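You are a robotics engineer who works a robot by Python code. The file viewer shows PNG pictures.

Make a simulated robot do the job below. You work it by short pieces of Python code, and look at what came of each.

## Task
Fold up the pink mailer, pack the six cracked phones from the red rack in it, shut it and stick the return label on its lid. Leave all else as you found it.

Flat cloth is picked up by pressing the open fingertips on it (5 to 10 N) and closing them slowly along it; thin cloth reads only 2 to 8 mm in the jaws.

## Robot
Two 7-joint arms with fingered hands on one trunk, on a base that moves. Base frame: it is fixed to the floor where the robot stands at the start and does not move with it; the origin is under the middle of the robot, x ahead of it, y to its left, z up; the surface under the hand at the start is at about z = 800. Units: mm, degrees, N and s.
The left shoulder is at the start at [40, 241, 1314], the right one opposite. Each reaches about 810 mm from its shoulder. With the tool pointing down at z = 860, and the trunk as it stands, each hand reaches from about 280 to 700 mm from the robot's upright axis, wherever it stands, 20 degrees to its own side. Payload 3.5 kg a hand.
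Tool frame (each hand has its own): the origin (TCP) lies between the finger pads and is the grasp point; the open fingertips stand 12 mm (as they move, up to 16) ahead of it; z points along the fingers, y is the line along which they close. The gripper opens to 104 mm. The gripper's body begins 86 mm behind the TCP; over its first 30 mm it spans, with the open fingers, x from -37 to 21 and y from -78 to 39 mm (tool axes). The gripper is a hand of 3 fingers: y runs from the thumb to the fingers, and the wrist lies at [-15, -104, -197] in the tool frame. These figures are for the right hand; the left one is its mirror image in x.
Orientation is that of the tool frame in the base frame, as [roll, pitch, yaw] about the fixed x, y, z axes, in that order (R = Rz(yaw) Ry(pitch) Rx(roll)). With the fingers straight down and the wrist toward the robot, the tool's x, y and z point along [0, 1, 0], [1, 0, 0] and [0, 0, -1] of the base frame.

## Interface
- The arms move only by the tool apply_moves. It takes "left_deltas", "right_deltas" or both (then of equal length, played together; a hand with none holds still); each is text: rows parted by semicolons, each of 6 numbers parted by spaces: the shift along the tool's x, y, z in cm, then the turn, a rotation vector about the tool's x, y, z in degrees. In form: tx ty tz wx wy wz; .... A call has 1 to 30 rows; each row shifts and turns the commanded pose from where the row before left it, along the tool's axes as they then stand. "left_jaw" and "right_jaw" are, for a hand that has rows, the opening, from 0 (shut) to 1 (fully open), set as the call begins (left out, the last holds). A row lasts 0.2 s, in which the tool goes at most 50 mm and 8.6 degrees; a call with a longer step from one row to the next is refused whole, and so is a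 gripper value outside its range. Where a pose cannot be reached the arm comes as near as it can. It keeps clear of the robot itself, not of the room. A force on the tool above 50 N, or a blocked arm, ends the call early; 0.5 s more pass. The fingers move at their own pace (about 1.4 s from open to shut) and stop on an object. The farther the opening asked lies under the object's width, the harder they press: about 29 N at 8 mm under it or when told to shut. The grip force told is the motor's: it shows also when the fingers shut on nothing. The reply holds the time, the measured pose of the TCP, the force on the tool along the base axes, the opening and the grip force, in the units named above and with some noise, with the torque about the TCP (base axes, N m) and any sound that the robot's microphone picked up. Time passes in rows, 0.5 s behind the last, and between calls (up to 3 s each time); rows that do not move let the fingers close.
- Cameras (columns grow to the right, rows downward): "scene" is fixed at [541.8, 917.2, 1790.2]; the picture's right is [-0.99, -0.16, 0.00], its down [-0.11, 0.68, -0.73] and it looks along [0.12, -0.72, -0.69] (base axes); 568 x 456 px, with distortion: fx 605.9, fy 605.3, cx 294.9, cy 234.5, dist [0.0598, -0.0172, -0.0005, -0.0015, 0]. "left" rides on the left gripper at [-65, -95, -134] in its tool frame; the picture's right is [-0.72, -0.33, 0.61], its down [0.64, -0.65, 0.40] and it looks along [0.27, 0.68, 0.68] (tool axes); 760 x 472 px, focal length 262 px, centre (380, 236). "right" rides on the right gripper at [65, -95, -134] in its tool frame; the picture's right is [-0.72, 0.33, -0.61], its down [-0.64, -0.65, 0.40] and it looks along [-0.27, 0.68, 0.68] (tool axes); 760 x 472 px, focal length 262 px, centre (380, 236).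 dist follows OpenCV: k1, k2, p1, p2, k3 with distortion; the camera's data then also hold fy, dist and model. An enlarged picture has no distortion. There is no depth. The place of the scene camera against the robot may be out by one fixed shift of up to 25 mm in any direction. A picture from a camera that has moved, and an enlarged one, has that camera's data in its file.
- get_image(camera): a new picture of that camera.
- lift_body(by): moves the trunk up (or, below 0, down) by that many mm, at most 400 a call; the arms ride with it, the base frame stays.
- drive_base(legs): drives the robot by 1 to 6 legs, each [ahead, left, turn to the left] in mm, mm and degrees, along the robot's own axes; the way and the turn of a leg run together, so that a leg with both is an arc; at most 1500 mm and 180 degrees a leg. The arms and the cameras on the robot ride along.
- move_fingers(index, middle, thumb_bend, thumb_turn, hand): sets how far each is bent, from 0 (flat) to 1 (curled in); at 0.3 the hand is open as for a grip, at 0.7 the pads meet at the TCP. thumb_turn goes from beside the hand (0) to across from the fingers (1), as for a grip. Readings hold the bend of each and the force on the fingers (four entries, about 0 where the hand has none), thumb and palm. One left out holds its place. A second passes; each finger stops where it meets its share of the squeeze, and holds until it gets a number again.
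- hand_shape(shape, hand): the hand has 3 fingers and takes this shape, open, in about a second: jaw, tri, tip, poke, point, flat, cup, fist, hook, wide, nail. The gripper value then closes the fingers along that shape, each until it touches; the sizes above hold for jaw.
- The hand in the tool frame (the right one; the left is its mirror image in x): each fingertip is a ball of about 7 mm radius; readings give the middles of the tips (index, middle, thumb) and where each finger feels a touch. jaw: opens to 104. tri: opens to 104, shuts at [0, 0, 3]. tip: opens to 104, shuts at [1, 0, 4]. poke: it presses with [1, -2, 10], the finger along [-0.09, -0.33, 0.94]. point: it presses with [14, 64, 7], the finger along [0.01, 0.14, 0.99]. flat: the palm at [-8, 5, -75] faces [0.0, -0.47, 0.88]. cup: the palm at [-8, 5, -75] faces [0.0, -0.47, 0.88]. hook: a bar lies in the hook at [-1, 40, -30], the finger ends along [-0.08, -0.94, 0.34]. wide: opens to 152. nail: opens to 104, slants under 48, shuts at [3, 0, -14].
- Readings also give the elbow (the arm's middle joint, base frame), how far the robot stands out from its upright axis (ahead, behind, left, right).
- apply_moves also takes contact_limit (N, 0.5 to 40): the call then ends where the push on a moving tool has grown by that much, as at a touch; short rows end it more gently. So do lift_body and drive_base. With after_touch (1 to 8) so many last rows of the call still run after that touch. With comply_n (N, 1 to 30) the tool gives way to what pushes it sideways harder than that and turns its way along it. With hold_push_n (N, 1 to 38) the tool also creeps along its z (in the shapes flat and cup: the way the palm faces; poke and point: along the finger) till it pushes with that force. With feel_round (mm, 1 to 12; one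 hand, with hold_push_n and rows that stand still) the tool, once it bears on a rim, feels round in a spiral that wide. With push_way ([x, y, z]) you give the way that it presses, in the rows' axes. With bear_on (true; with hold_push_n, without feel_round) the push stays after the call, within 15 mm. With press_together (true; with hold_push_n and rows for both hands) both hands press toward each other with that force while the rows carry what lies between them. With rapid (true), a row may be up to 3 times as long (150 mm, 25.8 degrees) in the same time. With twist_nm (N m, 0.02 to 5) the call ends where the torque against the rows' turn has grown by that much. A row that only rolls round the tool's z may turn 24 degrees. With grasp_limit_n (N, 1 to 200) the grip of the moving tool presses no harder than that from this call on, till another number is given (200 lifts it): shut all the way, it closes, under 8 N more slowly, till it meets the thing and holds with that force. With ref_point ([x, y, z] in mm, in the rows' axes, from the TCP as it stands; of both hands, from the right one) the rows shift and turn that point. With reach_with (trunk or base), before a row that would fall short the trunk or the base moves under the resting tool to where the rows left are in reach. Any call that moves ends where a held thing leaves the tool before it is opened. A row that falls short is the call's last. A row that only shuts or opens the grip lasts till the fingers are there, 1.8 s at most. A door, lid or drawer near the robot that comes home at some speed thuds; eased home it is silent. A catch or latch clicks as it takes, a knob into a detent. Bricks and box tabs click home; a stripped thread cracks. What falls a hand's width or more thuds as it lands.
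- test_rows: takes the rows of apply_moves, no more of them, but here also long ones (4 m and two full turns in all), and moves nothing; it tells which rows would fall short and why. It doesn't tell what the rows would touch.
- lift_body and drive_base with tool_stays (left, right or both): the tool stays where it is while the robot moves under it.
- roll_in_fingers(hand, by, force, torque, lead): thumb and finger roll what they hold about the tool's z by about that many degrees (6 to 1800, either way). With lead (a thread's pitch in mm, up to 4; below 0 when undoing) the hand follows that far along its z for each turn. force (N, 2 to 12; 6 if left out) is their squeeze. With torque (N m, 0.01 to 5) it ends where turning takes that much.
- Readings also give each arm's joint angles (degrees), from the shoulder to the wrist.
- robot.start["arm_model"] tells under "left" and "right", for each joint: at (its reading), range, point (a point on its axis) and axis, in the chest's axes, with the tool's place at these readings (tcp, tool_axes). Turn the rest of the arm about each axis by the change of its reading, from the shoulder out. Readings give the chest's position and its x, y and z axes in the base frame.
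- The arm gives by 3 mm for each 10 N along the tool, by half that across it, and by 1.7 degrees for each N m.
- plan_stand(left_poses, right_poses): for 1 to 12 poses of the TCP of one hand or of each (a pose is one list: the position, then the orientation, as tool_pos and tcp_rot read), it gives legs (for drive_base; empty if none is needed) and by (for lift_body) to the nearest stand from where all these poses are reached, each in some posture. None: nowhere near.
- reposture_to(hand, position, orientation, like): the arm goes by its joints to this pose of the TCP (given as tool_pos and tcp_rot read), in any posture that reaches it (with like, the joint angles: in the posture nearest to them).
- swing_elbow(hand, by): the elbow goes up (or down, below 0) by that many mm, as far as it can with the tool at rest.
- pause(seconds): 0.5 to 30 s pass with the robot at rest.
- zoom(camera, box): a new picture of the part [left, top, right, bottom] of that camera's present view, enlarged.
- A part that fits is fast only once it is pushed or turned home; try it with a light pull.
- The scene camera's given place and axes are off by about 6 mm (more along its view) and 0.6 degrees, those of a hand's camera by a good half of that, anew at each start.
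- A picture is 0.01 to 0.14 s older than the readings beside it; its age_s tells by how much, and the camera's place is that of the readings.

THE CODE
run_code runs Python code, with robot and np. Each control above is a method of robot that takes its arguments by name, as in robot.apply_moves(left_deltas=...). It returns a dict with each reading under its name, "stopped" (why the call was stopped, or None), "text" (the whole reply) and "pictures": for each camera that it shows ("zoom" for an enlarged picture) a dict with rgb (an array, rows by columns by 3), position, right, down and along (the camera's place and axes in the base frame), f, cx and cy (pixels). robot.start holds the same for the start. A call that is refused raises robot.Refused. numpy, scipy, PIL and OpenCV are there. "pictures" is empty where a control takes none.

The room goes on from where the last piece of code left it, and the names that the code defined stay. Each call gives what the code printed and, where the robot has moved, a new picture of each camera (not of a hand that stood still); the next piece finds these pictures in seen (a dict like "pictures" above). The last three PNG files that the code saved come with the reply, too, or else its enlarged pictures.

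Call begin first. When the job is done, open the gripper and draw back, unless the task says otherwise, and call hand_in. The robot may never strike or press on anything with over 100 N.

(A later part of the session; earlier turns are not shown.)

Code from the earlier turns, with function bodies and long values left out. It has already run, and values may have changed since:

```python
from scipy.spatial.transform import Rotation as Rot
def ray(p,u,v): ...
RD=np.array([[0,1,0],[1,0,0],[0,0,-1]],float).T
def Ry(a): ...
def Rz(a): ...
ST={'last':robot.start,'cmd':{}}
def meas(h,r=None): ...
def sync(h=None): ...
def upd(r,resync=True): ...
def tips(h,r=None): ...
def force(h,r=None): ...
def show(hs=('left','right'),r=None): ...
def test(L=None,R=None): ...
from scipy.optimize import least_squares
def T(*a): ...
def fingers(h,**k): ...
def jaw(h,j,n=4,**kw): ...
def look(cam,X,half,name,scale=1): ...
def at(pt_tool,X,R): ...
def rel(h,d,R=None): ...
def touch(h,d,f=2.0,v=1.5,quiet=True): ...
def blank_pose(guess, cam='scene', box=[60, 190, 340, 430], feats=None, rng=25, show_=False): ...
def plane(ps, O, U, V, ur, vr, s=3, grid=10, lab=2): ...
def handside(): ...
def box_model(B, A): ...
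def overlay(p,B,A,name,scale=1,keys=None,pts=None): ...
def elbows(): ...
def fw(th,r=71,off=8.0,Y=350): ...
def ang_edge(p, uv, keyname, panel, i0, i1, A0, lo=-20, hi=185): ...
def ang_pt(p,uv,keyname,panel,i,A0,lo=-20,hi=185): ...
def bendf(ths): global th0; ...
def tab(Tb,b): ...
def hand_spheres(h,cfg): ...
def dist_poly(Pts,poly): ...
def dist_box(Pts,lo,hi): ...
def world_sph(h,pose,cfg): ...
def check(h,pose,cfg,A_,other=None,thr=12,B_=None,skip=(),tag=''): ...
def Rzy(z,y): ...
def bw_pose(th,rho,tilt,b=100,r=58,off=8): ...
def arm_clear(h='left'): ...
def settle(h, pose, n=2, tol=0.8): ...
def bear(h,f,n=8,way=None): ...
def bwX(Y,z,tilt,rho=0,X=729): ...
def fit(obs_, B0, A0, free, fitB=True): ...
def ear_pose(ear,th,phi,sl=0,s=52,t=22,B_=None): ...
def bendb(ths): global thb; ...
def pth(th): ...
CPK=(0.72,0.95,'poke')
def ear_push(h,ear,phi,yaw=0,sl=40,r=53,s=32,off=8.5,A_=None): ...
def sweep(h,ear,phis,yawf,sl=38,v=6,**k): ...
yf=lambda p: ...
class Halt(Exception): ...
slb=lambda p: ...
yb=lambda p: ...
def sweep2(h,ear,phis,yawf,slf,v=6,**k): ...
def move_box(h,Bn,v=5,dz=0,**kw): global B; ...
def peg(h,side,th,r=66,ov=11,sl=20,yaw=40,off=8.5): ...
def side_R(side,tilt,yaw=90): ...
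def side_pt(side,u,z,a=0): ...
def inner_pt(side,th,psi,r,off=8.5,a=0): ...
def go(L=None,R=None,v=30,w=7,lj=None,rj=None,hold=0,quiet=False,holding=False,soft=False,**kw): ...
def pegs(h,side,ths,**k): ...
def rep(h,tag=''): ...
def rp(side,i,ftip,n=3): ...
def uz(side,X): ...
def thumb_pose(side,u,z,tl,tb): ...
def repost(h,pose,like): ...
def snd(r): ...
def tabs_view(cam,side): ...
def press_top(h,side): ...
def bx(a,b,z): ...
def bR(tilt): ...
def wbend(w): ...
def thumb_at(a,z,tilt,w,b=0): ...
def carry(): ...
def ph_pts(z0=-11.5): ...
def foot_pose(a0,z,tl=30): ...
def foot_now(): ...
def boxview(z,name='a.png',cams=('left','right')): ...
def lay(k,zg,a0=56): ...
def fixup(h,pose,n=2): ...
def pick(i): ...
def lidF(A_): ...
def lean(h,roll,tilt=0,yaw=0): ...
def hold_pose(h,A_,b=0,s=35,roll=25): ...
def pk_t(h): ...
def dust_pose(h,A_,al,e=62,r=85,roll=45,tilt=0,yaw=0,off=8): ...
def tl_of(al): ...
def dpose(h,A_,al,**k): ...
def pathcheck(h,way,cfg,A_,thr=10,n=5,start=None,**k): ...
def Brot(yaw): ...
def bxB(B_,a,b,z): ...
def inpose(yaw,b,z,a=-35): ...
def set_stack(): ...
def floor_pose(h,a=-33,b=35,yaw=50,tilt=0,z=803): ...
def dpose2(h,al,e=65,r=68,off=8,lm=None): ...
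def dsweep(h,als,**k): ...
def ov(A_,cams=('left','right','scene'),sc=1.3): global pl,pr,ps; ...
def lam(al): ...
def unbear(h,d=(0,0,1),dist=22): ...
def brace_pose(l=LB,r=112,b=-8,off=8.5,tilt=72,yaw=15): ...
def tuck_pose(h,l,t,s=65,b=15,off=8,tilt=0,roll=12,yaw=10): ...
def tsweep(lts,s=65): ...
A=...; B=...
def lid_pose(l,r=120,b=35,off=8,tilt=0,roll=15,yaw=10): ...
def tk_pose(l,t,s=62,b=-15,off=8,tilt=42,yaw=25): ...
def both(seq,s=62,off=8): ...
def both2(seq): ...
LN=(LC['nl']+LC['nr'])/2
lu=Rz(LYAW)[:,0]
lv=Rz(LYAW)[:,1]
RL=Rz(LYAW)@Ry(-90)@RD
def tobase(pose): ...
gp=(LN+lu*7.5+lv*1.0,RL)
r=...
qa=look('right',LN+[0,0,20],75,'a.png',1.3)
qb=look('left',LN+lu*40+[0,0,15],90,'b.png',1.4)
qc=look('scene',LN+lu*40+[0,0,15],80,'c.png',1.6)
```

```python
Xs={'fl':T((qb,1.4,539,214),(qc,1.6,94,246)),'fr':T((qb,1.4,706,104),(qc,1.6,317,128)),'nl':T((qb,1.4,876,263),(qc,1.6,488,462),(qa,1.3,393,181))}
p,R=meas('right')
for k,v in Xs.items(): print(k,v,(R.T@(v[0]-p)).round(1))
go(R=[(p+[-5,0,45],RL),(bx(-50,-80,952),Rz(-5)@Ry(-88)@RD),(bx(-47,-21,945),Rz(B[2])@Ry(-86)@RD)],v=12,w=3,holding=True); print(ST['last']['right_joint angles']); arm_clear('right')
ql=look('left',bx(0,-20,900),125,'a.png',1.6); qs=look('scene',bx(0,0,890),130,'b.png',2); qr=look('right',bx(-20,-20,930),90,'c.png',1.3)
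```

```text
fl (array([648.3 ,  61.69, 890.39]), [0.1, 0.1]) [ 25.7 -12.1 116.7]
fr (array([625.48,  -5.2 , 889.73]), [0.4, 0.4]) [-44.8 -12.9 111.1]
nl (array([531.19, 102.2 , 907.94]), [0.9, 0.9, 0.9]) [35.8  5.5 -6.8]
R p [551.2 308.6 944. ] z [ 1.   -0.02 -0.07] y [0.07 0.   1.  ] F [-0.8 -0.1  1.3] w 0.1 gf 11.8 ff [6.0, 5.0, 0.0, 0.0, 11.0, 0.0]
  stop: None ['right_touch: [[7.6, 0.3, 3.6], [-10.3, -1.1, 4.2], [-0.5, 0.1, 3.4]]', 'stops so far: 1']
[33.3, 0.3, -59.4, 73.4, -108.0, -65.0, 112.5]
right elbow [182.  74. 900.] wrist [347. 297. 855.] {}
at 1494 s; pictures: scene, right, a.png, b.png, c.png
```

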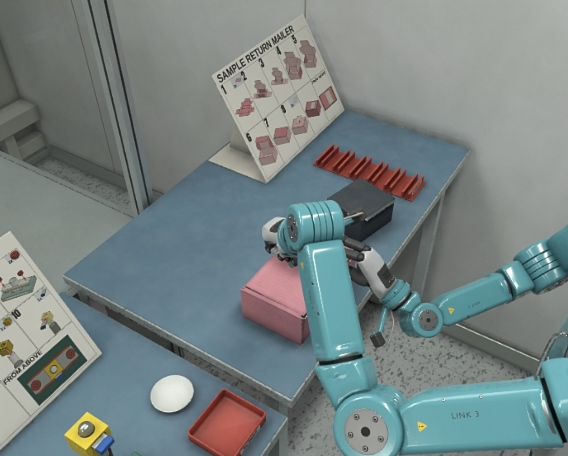

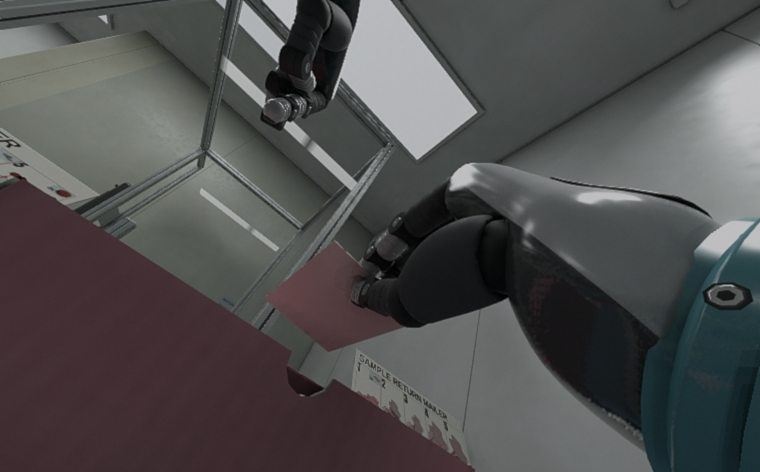

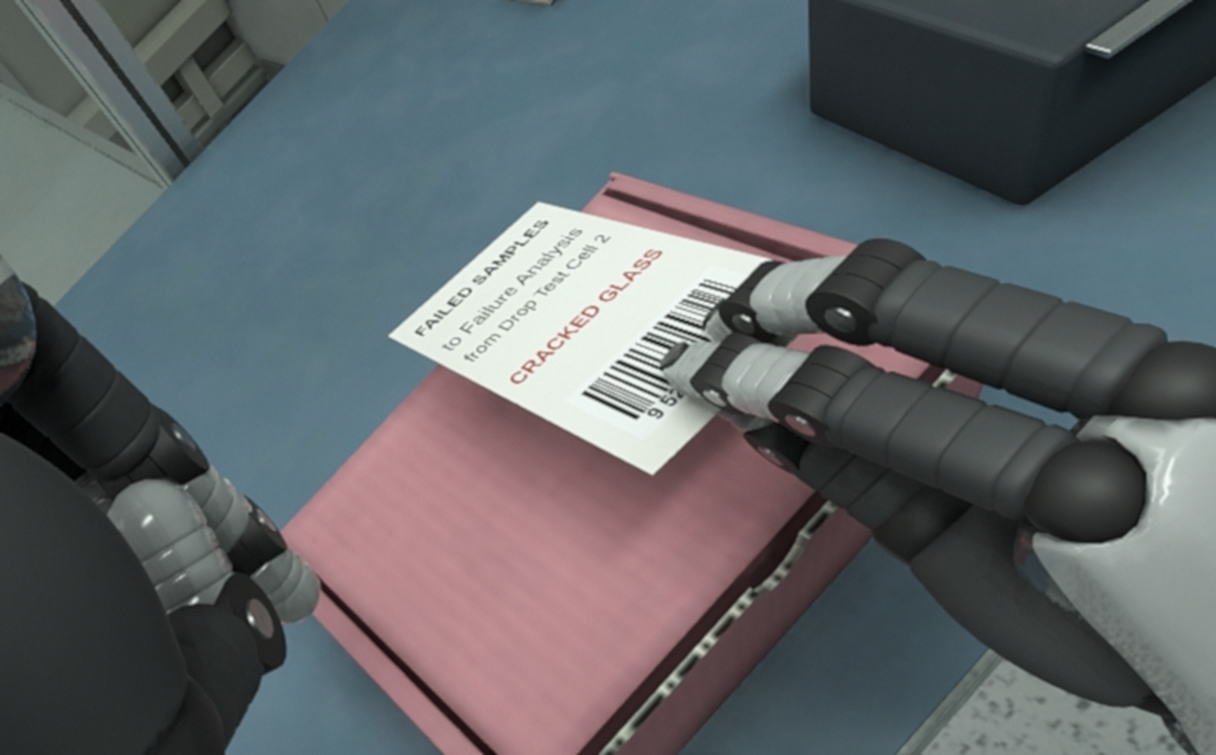

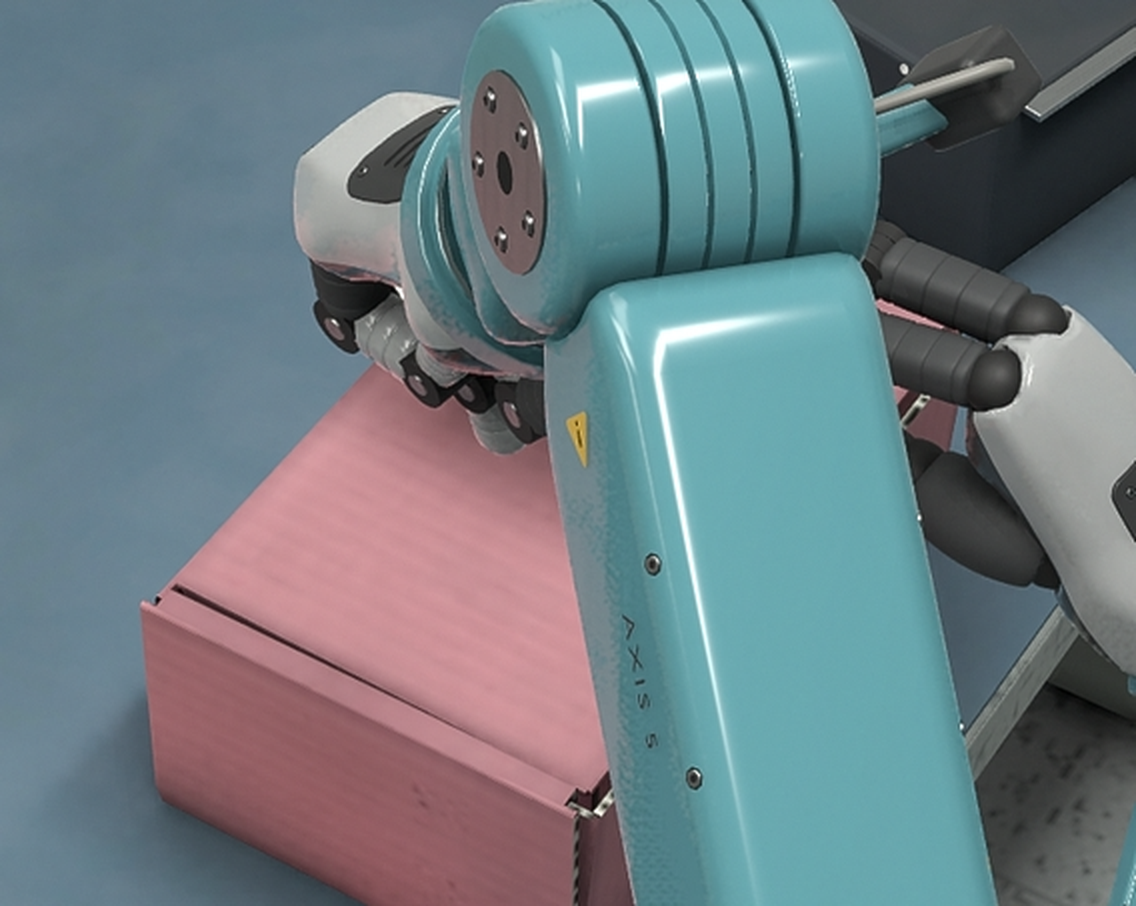

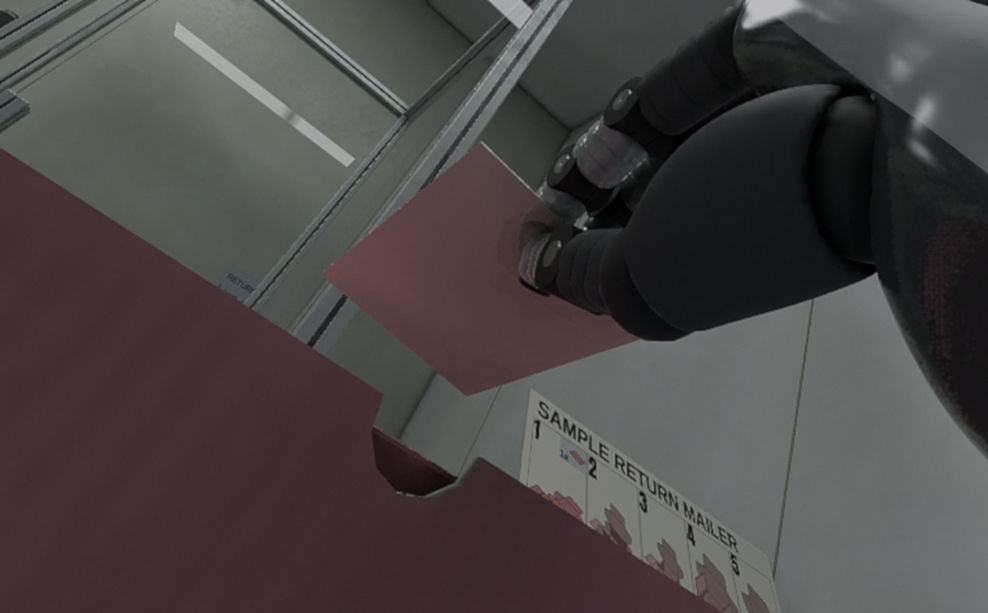

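```python
LAB={'nl':(0,38.1,0),'nr':(0,-38.1,0),'fl':(114.6,38.1,0),'fr':(114.6,-38.1,0)}
def fit_label(obs_,p0,R0):
    def rs(x):
        Rm=Rot.from_rotvec(x[3:]).as_matrix()@R0; out=[]
        for q,s,u,v,k in obs_:
            o,d=ray(q,(u+0.5)/s-0.5,(v+0.5)/s-0.5); out+=list(np.cross(x[:3]+Rm@LAB[k]-o,d))
        return out
    s=least_squares(rs,np.r_[p0,0,0,0]); Rm=Rot.from_rotvec(s.x[3:]).as_matrix()@R0
    print('res',np.linalg.norm(np.reshape(s.fun,(-1,3)),axis=1).round(1),'pos',s.x[:3].round(1),'rpy',Rot.from_matrix(Rm).as_euler('xyz',degrees=True).round(1)); return s.x[:3],Rm
p,R=meas('right')
lp_,lR=fit_label([(ql,1.6,388,335,'fl'),(ql,1.6,539,202,'fr'),(ql,1.6,653,474,'nl'),(qr,1.3,482,143,'nl'),(qr,1.3,323,273,'fl'),(qr,1.3,468,395,'fr')],p,np.eye(3))
Lt=R.T@(lp_-p); LRt=R.T@lR; print(Lt.round(1)); print(LRt.round(3))
B,A=fit([(qs,2,146,604,'b',2),(qs,2,160,798,'base',2),(qs,2,584,810,'f',2),(ql,1.6,613,180,'b',1),(ql,1.6,700,655,'f',(1,2)),(ql,1.6,820,515,'f',(1,2)),(ql,1.6,650,705,'f',(1,2)),(qr,1.3,100,213,'f',(1,2)),(qr,1.3,700,570,'f',(1,2))],B,A,[])
overlay(ql,B,A,'a.png',1.6,keys=['lid','f','b'],pts=[lp_+lR@v for v in LAB.values()]);
```

```text
res [0.6 0.3 0.6 0.5 0.2 0.4] pos [542.6 306.2 944.9] rpy [ 5.4  7.8 -0.9]
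[-2.6  0.3 -8.6]
[[ 0.    0.99 -0.1 ]
 [-0.06  0.1   0.99]
 [ 1.    0.    0.06]]
B [598.1 326.2  -0.8] {} res [1.1 1.6 2.9 0.7 1.7 0.3 1.  1.  4.4]
at 1494 s; pictures: a.png
```

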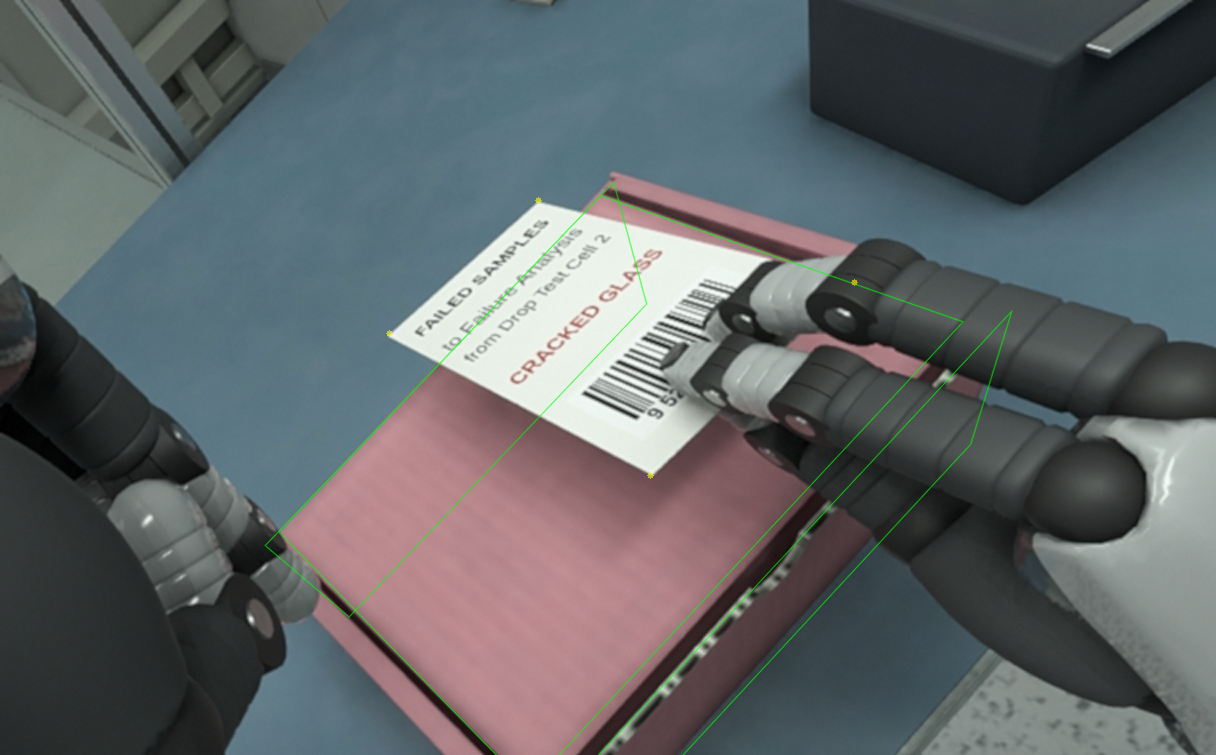

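```python
LB_=-20.0
def lid_z(a): return 885.0-(71.9-a)*np.tan(np.radians(1.5))
def label_pose(th,dz=0):
    Rl=Rz(B[2])@Ry(th); far=bx(61.3,LB_,lid_z(61.3)+0.3+dz); pl_=far-Rl@[114.6,0,0]
    Rt=Rl@LRt.T; return (pl_-Rt@Lt,Rt)
def lhold(z,a=54): return at(pk_t('left'),bx(a,LB_,z),lean('left',18,0,12))
for th in (12,13,14,15,16):
    q=label_pose(th); print(th,q[0].round(1),q[1][:,2].round(2),end=' '); check('right',q,(0.71,0.71,0.72),A,thr=12)
check('left',lhold(894),CPK,A,other=(label_pose(14),(0.55,0.55,0.7)),thr=30)
test(R=[label_pose(14,20),label_pose(14)],L=[lhold(940),lhold(892)]);
```

```text
12 [555.5 309.4 907.1] [ 0.99 -0.01 -0.15]  thu/f -3; thu/lid 1; thu/t 1
13 [555.9 309.4 908.9] [ 0.99 -0.01 -0.16]  thu/f -0; thu/lid 3; thu/t 3
14 [556.3 309.4 910.7] [ 0.98 -0.01 -0.18]  thu/f 2; thu/lid 5; thu/t 5
15 [556.8 309.4 912.5] [ 0.98 -0.01 -0.2 ]  thu/f 4; thu/lid 7; thu/t 7
16 [557.3 309.4 914.3] [ 0.98 -0.01 -0.21]  thu/f 6; thu/lid 9; thu/t 9
 ind/b 12; mid/b 29; ind/lid 6; mid/lid 28; thu/lid 30
every row is in reach
left fingertips at the last pose, as now bent (base frame): [[718.0, 39.0, 892.0], [730.0, 64.0, 936.0], [721.0, 51.0, 935.0]]
right fingertips at the last pose, as now bent (base frame): [[638.0, 87.0, 912.0], [632.0, 71.0, 913.0], [633.0, 81.0, 902.0]]
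at 1494 s; pictures: scene
```

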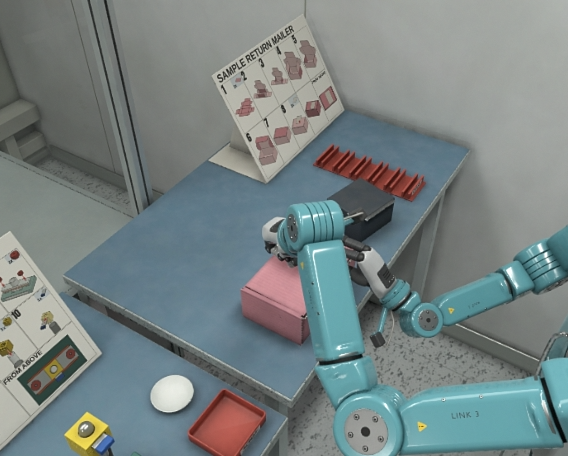

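```python
go(R=label_pose(15,7),v=5,w=2,holding=True,quiet=True); fixup('right',label_pose(15,7))
go(L=(bx(25,70,975),lean('left',18,0,12)),v=15,holding=True,quiet=True); show()
ql=look('left',bx(10,-20,890),105,None); qs=look('scene',bx(0,0,890),130,'b.png',2); qr=look('right',bx(-20,-20,900),90,'c.png',1.3)
p,R=meas('right'); pts=[p+R@(Lt+LRt@v) for v in LAB.values()]
print([ (Rz(-B[2])@(x-[B[0],B[1],0])).round(1) for x in pts])
overlay(ql,B,A,'a.png',1.6,keys=['lid'],pts=pts);
```

```text
L p [623.6 396.9 974.3] z [-0.07 -0.3  -0.95] y [ 0.98 -0.22  0.  ] F [-0.5 -0.7  0.2] w 0.0 gf 0.0 ff [0.0, 0.0, 0.0, 0.1, 0.0, 0.0]
R p [557.7 308.9 920.1] z [ 0.98 -0.01 -0.2 ] y [0.2  0.1  0.98] F [-0.3 -0.2 -0.1] w 0.1 gf 12.1 ff [6.2, 4.9, 0.0, 0.0, 11.1, 0.0]
  stop: None ['right_touch: [[7.0, 0.7, 3.5], [-10.0, -0.7, 3.9], [-1.2, -0.8, 2.9]]', 'stops so far: 1']
[array([-48.5,  17.6, 922.2]), array([-48.5, -58.6, 922.4]), array([ 62.3,  17.4, 892.8]), array([ 62.2, -58.8, 893. ])]
at 1499 s; pictures: scene, right, left, b.png, c.png, a.png
```

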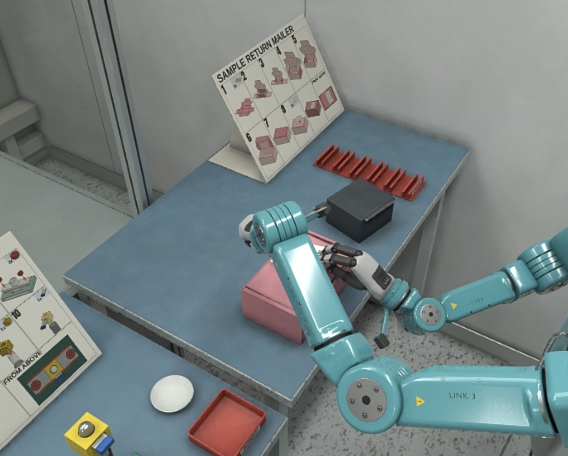

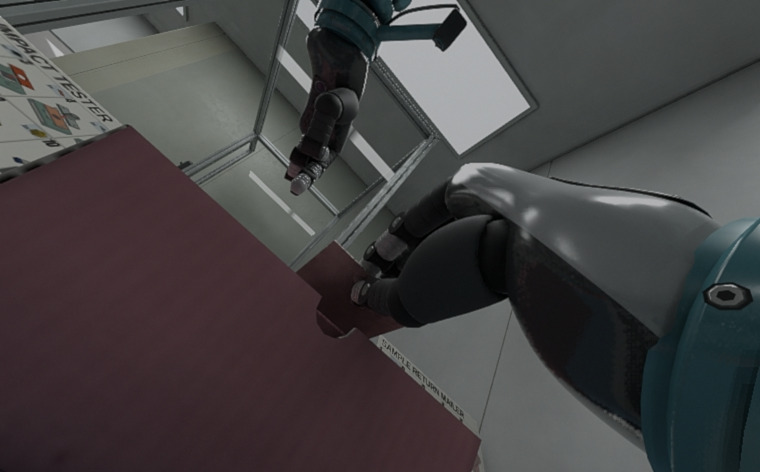

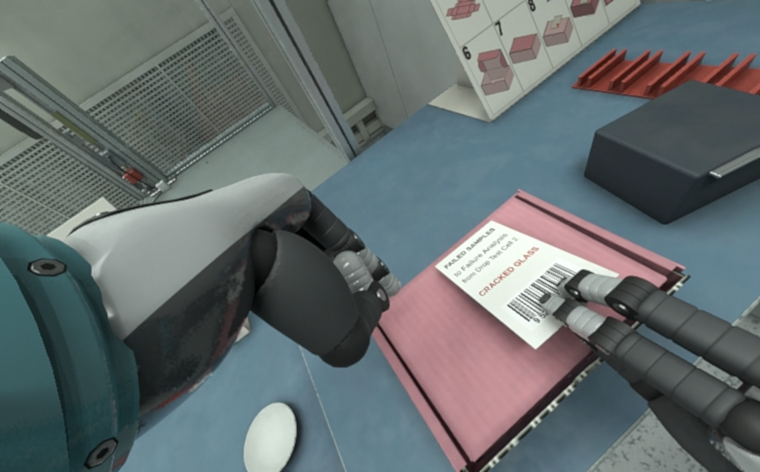

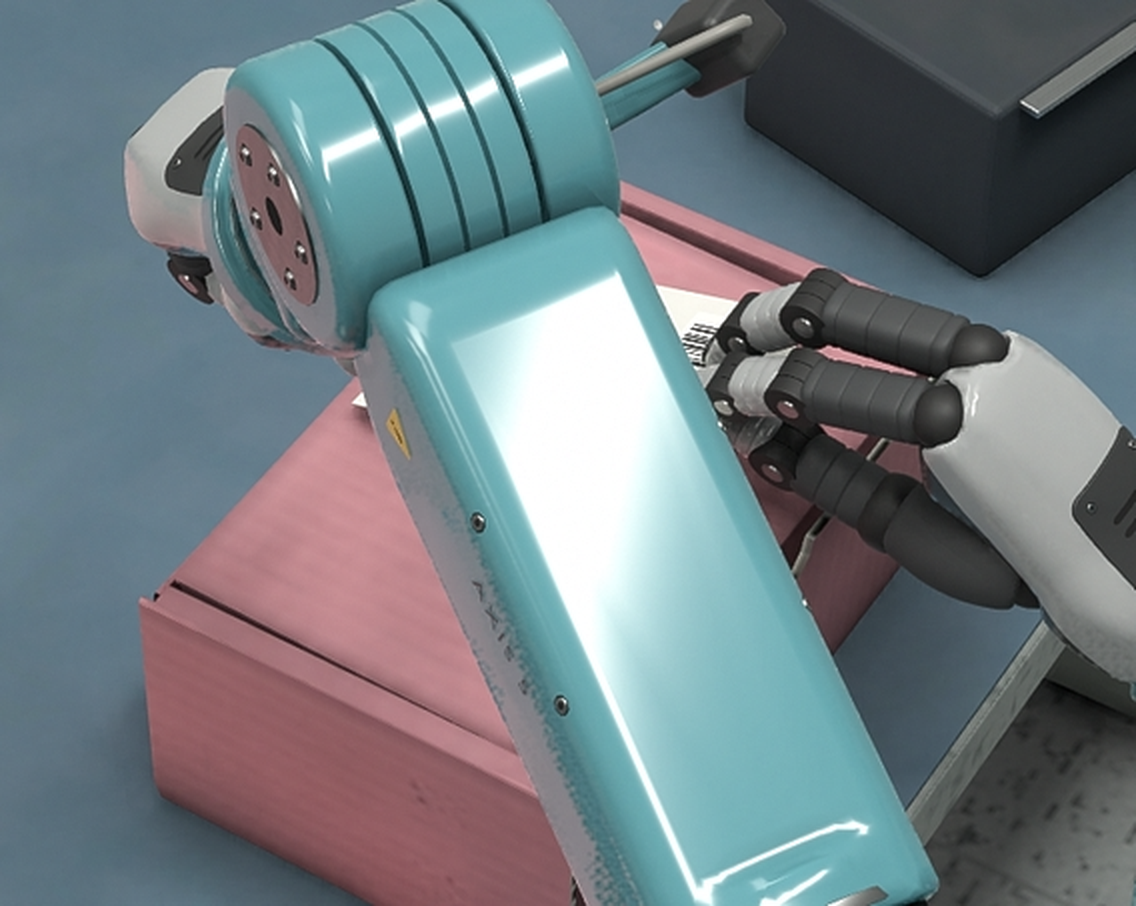

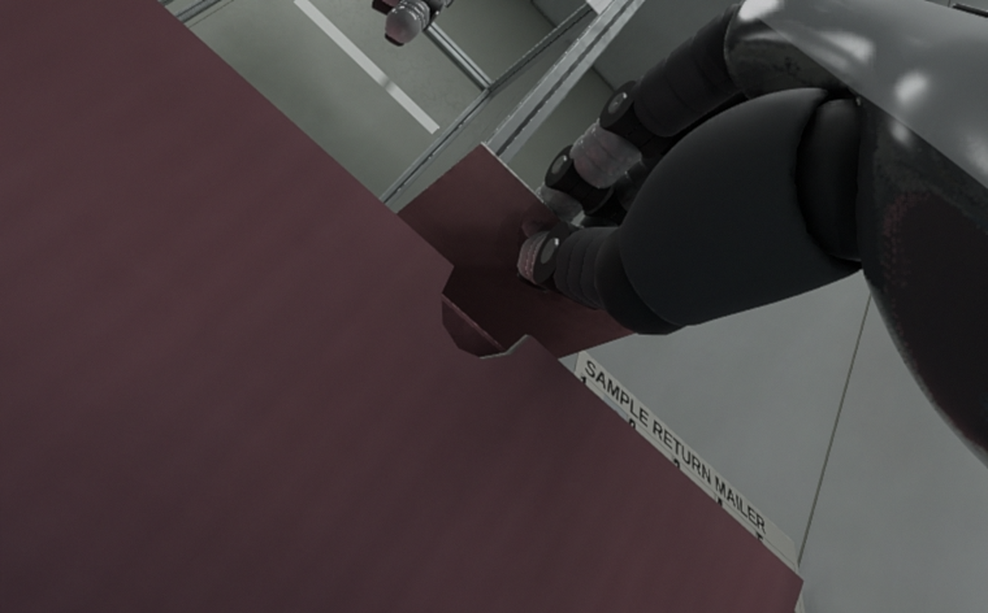

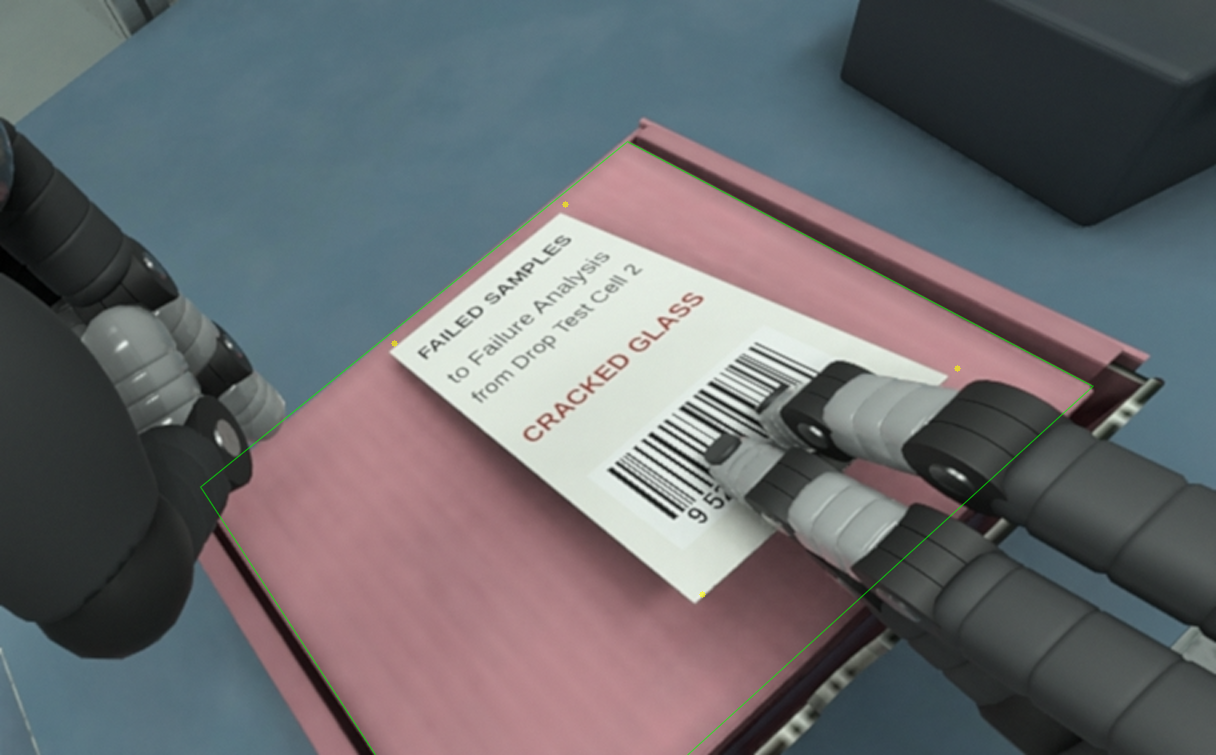

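```python
r=go(R=label_pose(15,-0.8),v=1,hold=2,holding=True); print(snd(r))
go(L=[lhold(930,52),lhold(905,52)],v=10,holding=True,quiet=True); fixup('left',lhold(905,52)); print(tips('left')[0].round(1))
for i in range(12):
    r=go(L=rel('left',(0,0,-1.0 if i>2 else -2.5)),v=2.5,hold=1,holding=True,quiet=True); f=r['left_finger forces'][0]; print(tips('left')[0][2].round(1),f,force('left').round(1),snd(r))
    if f>0.6 or force('left')[2]>2: break
look('left',bx(30,-20,890),80,'a.png',1.5); look('scene',bx(0,0,890),130,'b.png',1.6);
```

```text
R p [558.2 308.8 911.1] z [ 0.98 -0.01 -0.2 ] y [0.2  0.1  0.98] F [ 0.5 -0.1 -0.2] w 0.1 gf 12.0 ff [6.0, 5.1, 0.1, 0.0, 11.1, 0.0]
  stop: None ['right_touch: [[6.4, 1.5, 3.5], [-10.4, -1.1, 3.9], [-0.1, -0.2, 2.3]]', 'stops so far: 1']
None
[650.  303.5 904.9]
902.5 0.0 [ 0.3 -0.7 -0.1] None
900.5 0.1 [ 0.6  0.2 -0.2] None
897.4 0.1 [-0.1  0.5 -0.1] None
897.3 0.0 [-0.6  0.5 -0.5] None
897.1 1.8 [1.3 0.1 1.1] None
at 1508 s; pictures: scene, right, left, a.png, b.png
```

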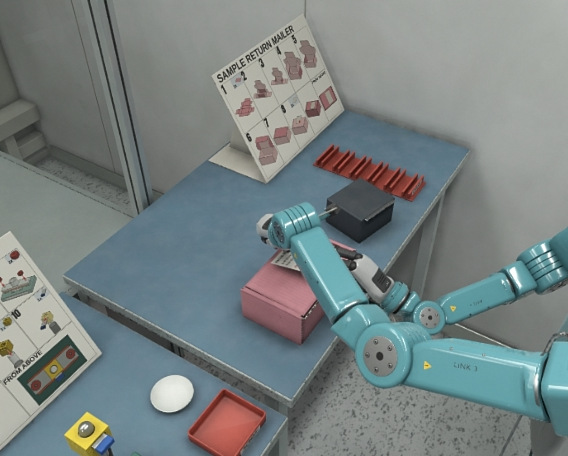

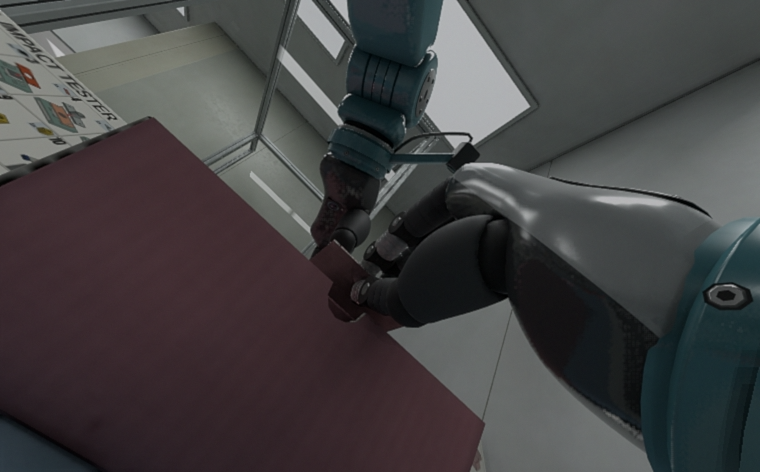

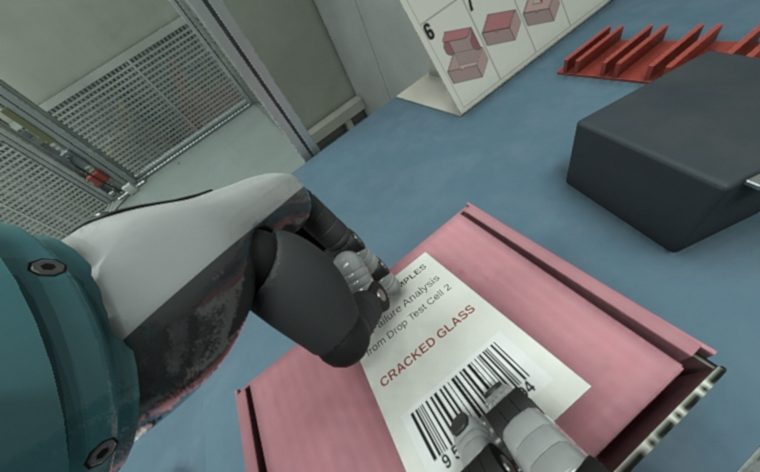

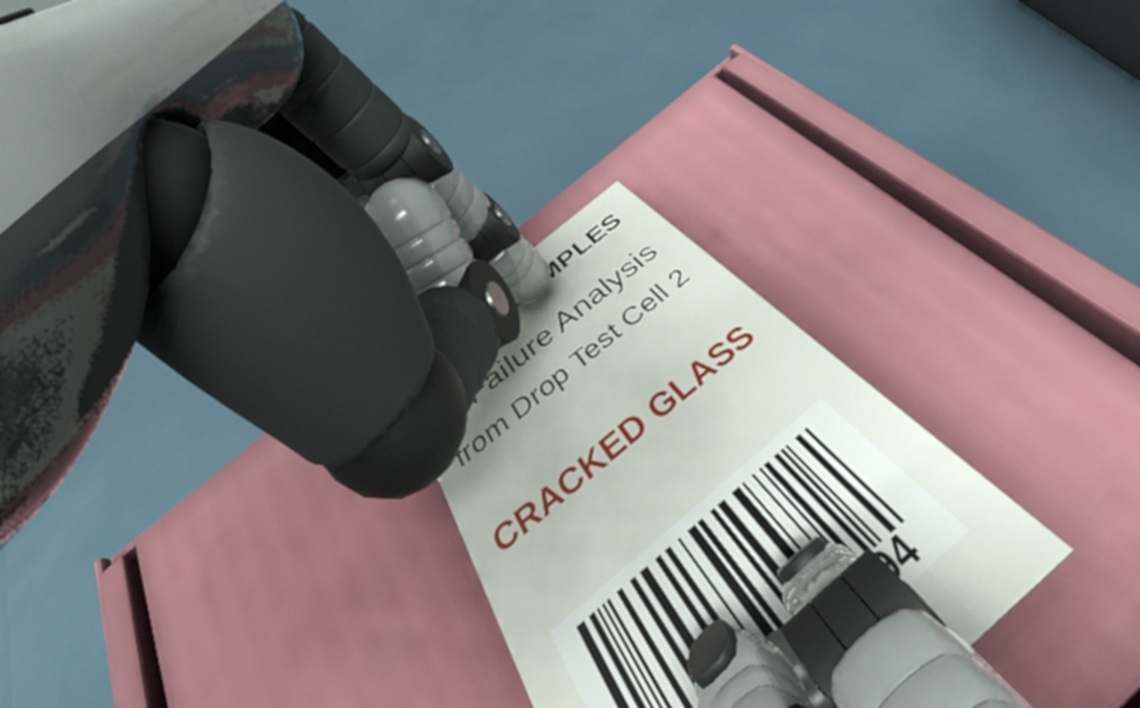

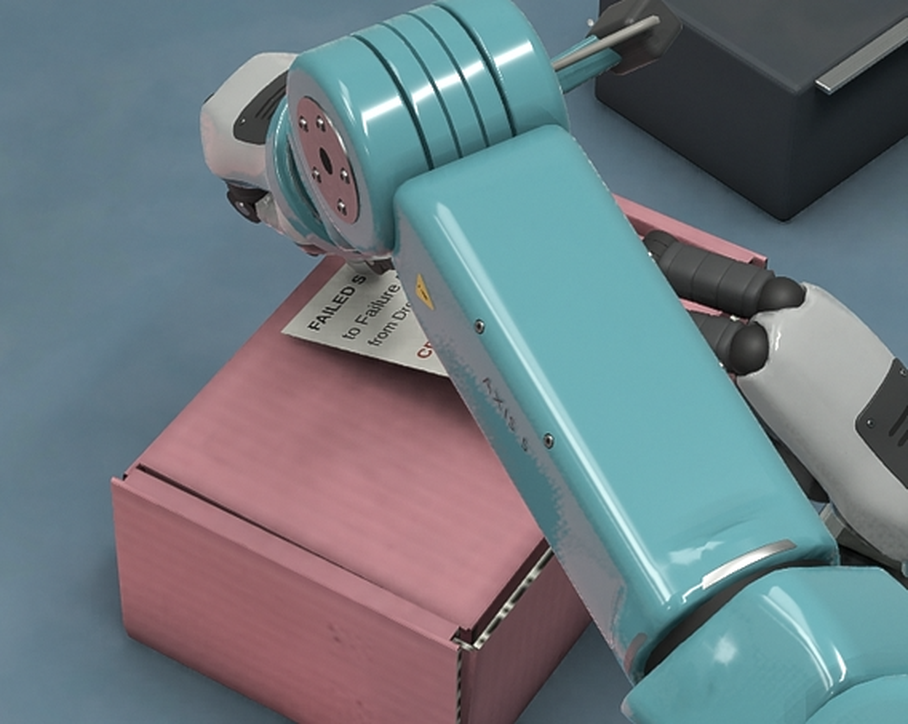

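```python
r=fingers('right',index=0.56,middle=0.56); show(); print(snd(r),tips('right'))
ex=Rz(B[2])[:,0]
for d,dz in ((-7,-1.5),(-7,-3.5),(-8,-3),(-12,0)):
    r=go(R=rel('right',ex*d+[0,0,dz]),v=1.5,hold=1,quiet=True); print(tips('right')[2].round(1),force('right').round(1),r['right_finger forces'],r['left_finger forces'][0],snd(r))
look('left',bx(0,-20,890),90,'a.png',1.5); look('scene',bx(0,0,890),130,'b.png',1.6);
```

```text
L p [650.2 308.  899.4] z [-0.06 -0.3  -0.95] y [ 0.98 -0.22  0.  ] F [ 0.8 -0.9  1.6] w 0.0 gf 0.0 ff [2.6, 0.0, 0.1, 0.0, 0.0, 0.0]
R p [558.1 308.7 911. ] z [ 0.98 -0.01 -0.2 ] y [0.2  0.1  0.98] F [-0.8  0.2  0.1] w 12.5 gf 0.4 ff [0.1, 0.0, 0.1, 0.0, 0.3, 0.0]
  stop: None ['left_touch: [[3.5, 2.5, 9.7], -, -]', 'stops so far: 1']
None [[565.44 317.82 930.86]
 [567.37 300.85 931.95]
 [560.58 307.87 905.56]]
[553.1 307.4 903.3] [ 0.3  0.1 -0.6] [0.0, 0.1, 0.1, 0.0, 0.2, 0.0] 2.4 None
[546.5 309.  900.6] [-0.3 -0.7  0.4] [0.0, 0.0, 0.0, 0.0, 0.1, 0.0] 1.5 None
[538.4 308.4 898.5] [-0.5 -0.7  0.6] [0.0, 0.0, 0.0, 0.0, 0.0, 0.1] 0.0 None
[527.1 309.1 897.2] [ 0.7  0.3 -0.4] [0.0, 0.0, 0.1, 0.0, 0.0, 0.0] 0.1 None
at 1515 s; pictures: scene, right, a.png, b.png
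```

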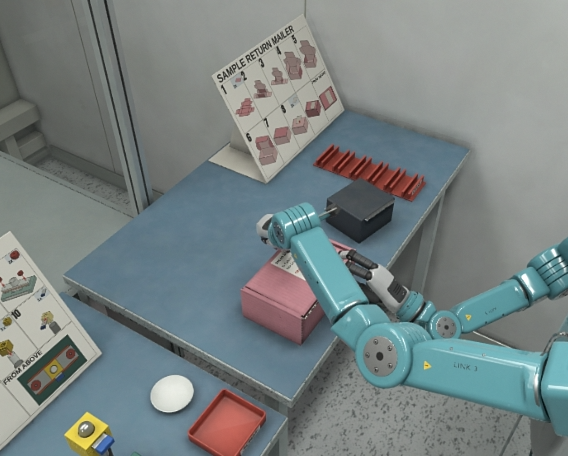

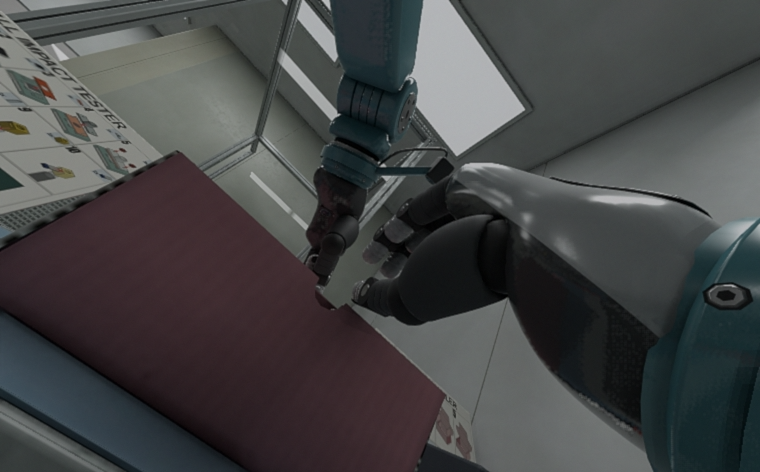

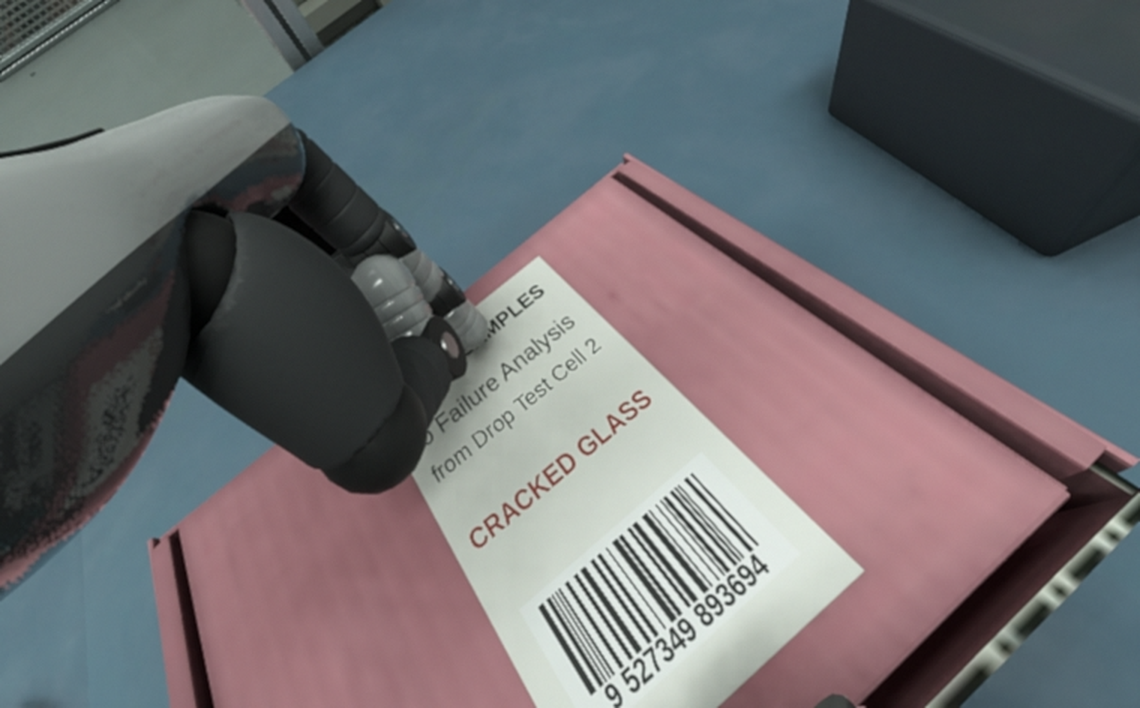

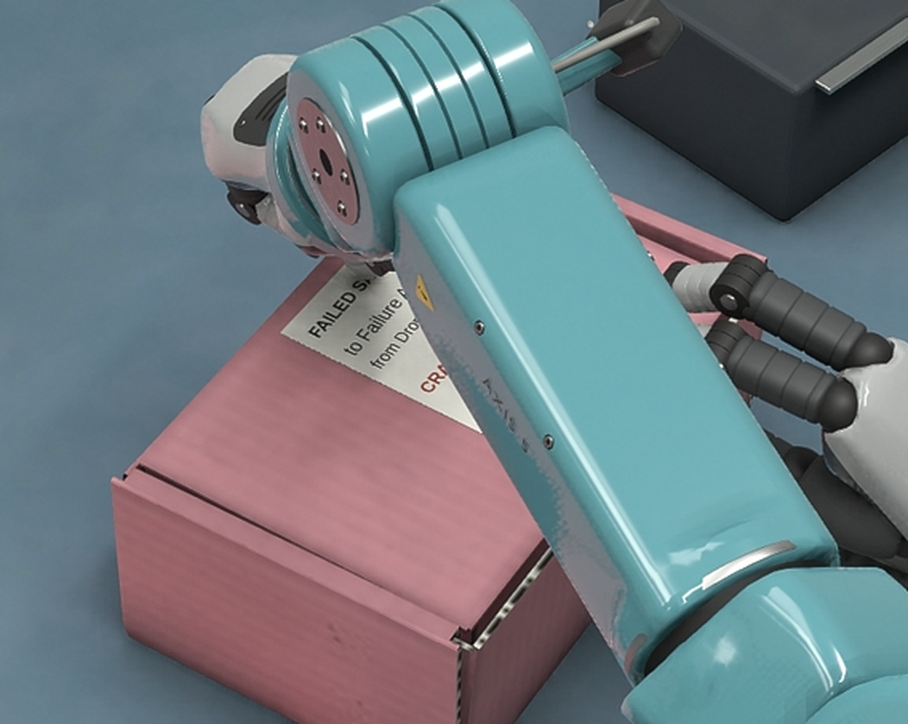

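```python
go(R=[rel('right',ex*-25+[0,0,10]),(bx(-105,-110,960),Rz(10)@Ry(-65)@RD)],v=12,w=4,quiet=True)
def press_at(a,b,F=10,n=6):
    zl=lid_z(a)+9.5
    P=lambda z: at(pk_t('left'),bx(a,b,z),lean('left',12,0,12))
    p,R=ST['cmd']['left']
    go(L=[(np.array([p[0],p[1],max(p[2],P(zl+9)[0][2])]),R),P(zl+9),P(zl+2.5)],v=8,quiet=True)
    r=touch('left',(0,0,-9),f=1.5,v=1.0)
    r=go(L=(None,None),hold=n,hold_push_n=F,quiet=True,push_way=list(meas('left')[1].T@[0,0,-1.0]))
    print((a,b),(Rz(-B[2])@(tips('left')[0]-[B[0],B[1],0])).round(1),force('left').round(1),r['left_finger forces'][0],snd(r))
    sync('left'); go(L=rel('left',(0,0,13)),v=4,quiet=True,soft=True); upd(robot.pause(seconds=0.5),False); sync('left')
press_at(4,LB_,10,14)
look('left',bx(0,-20,890),100,'a.png',1.5); look('right',bx(0,-20,890),120,'b.png',1.5);
```

```text
(touch)
(4, -20.0) [  5.6 -20.3 890.9] [-0.7  1.7  9. ] 9.7 None
at 1527 s; pictures: scene, right, left, a.png, b.png
```

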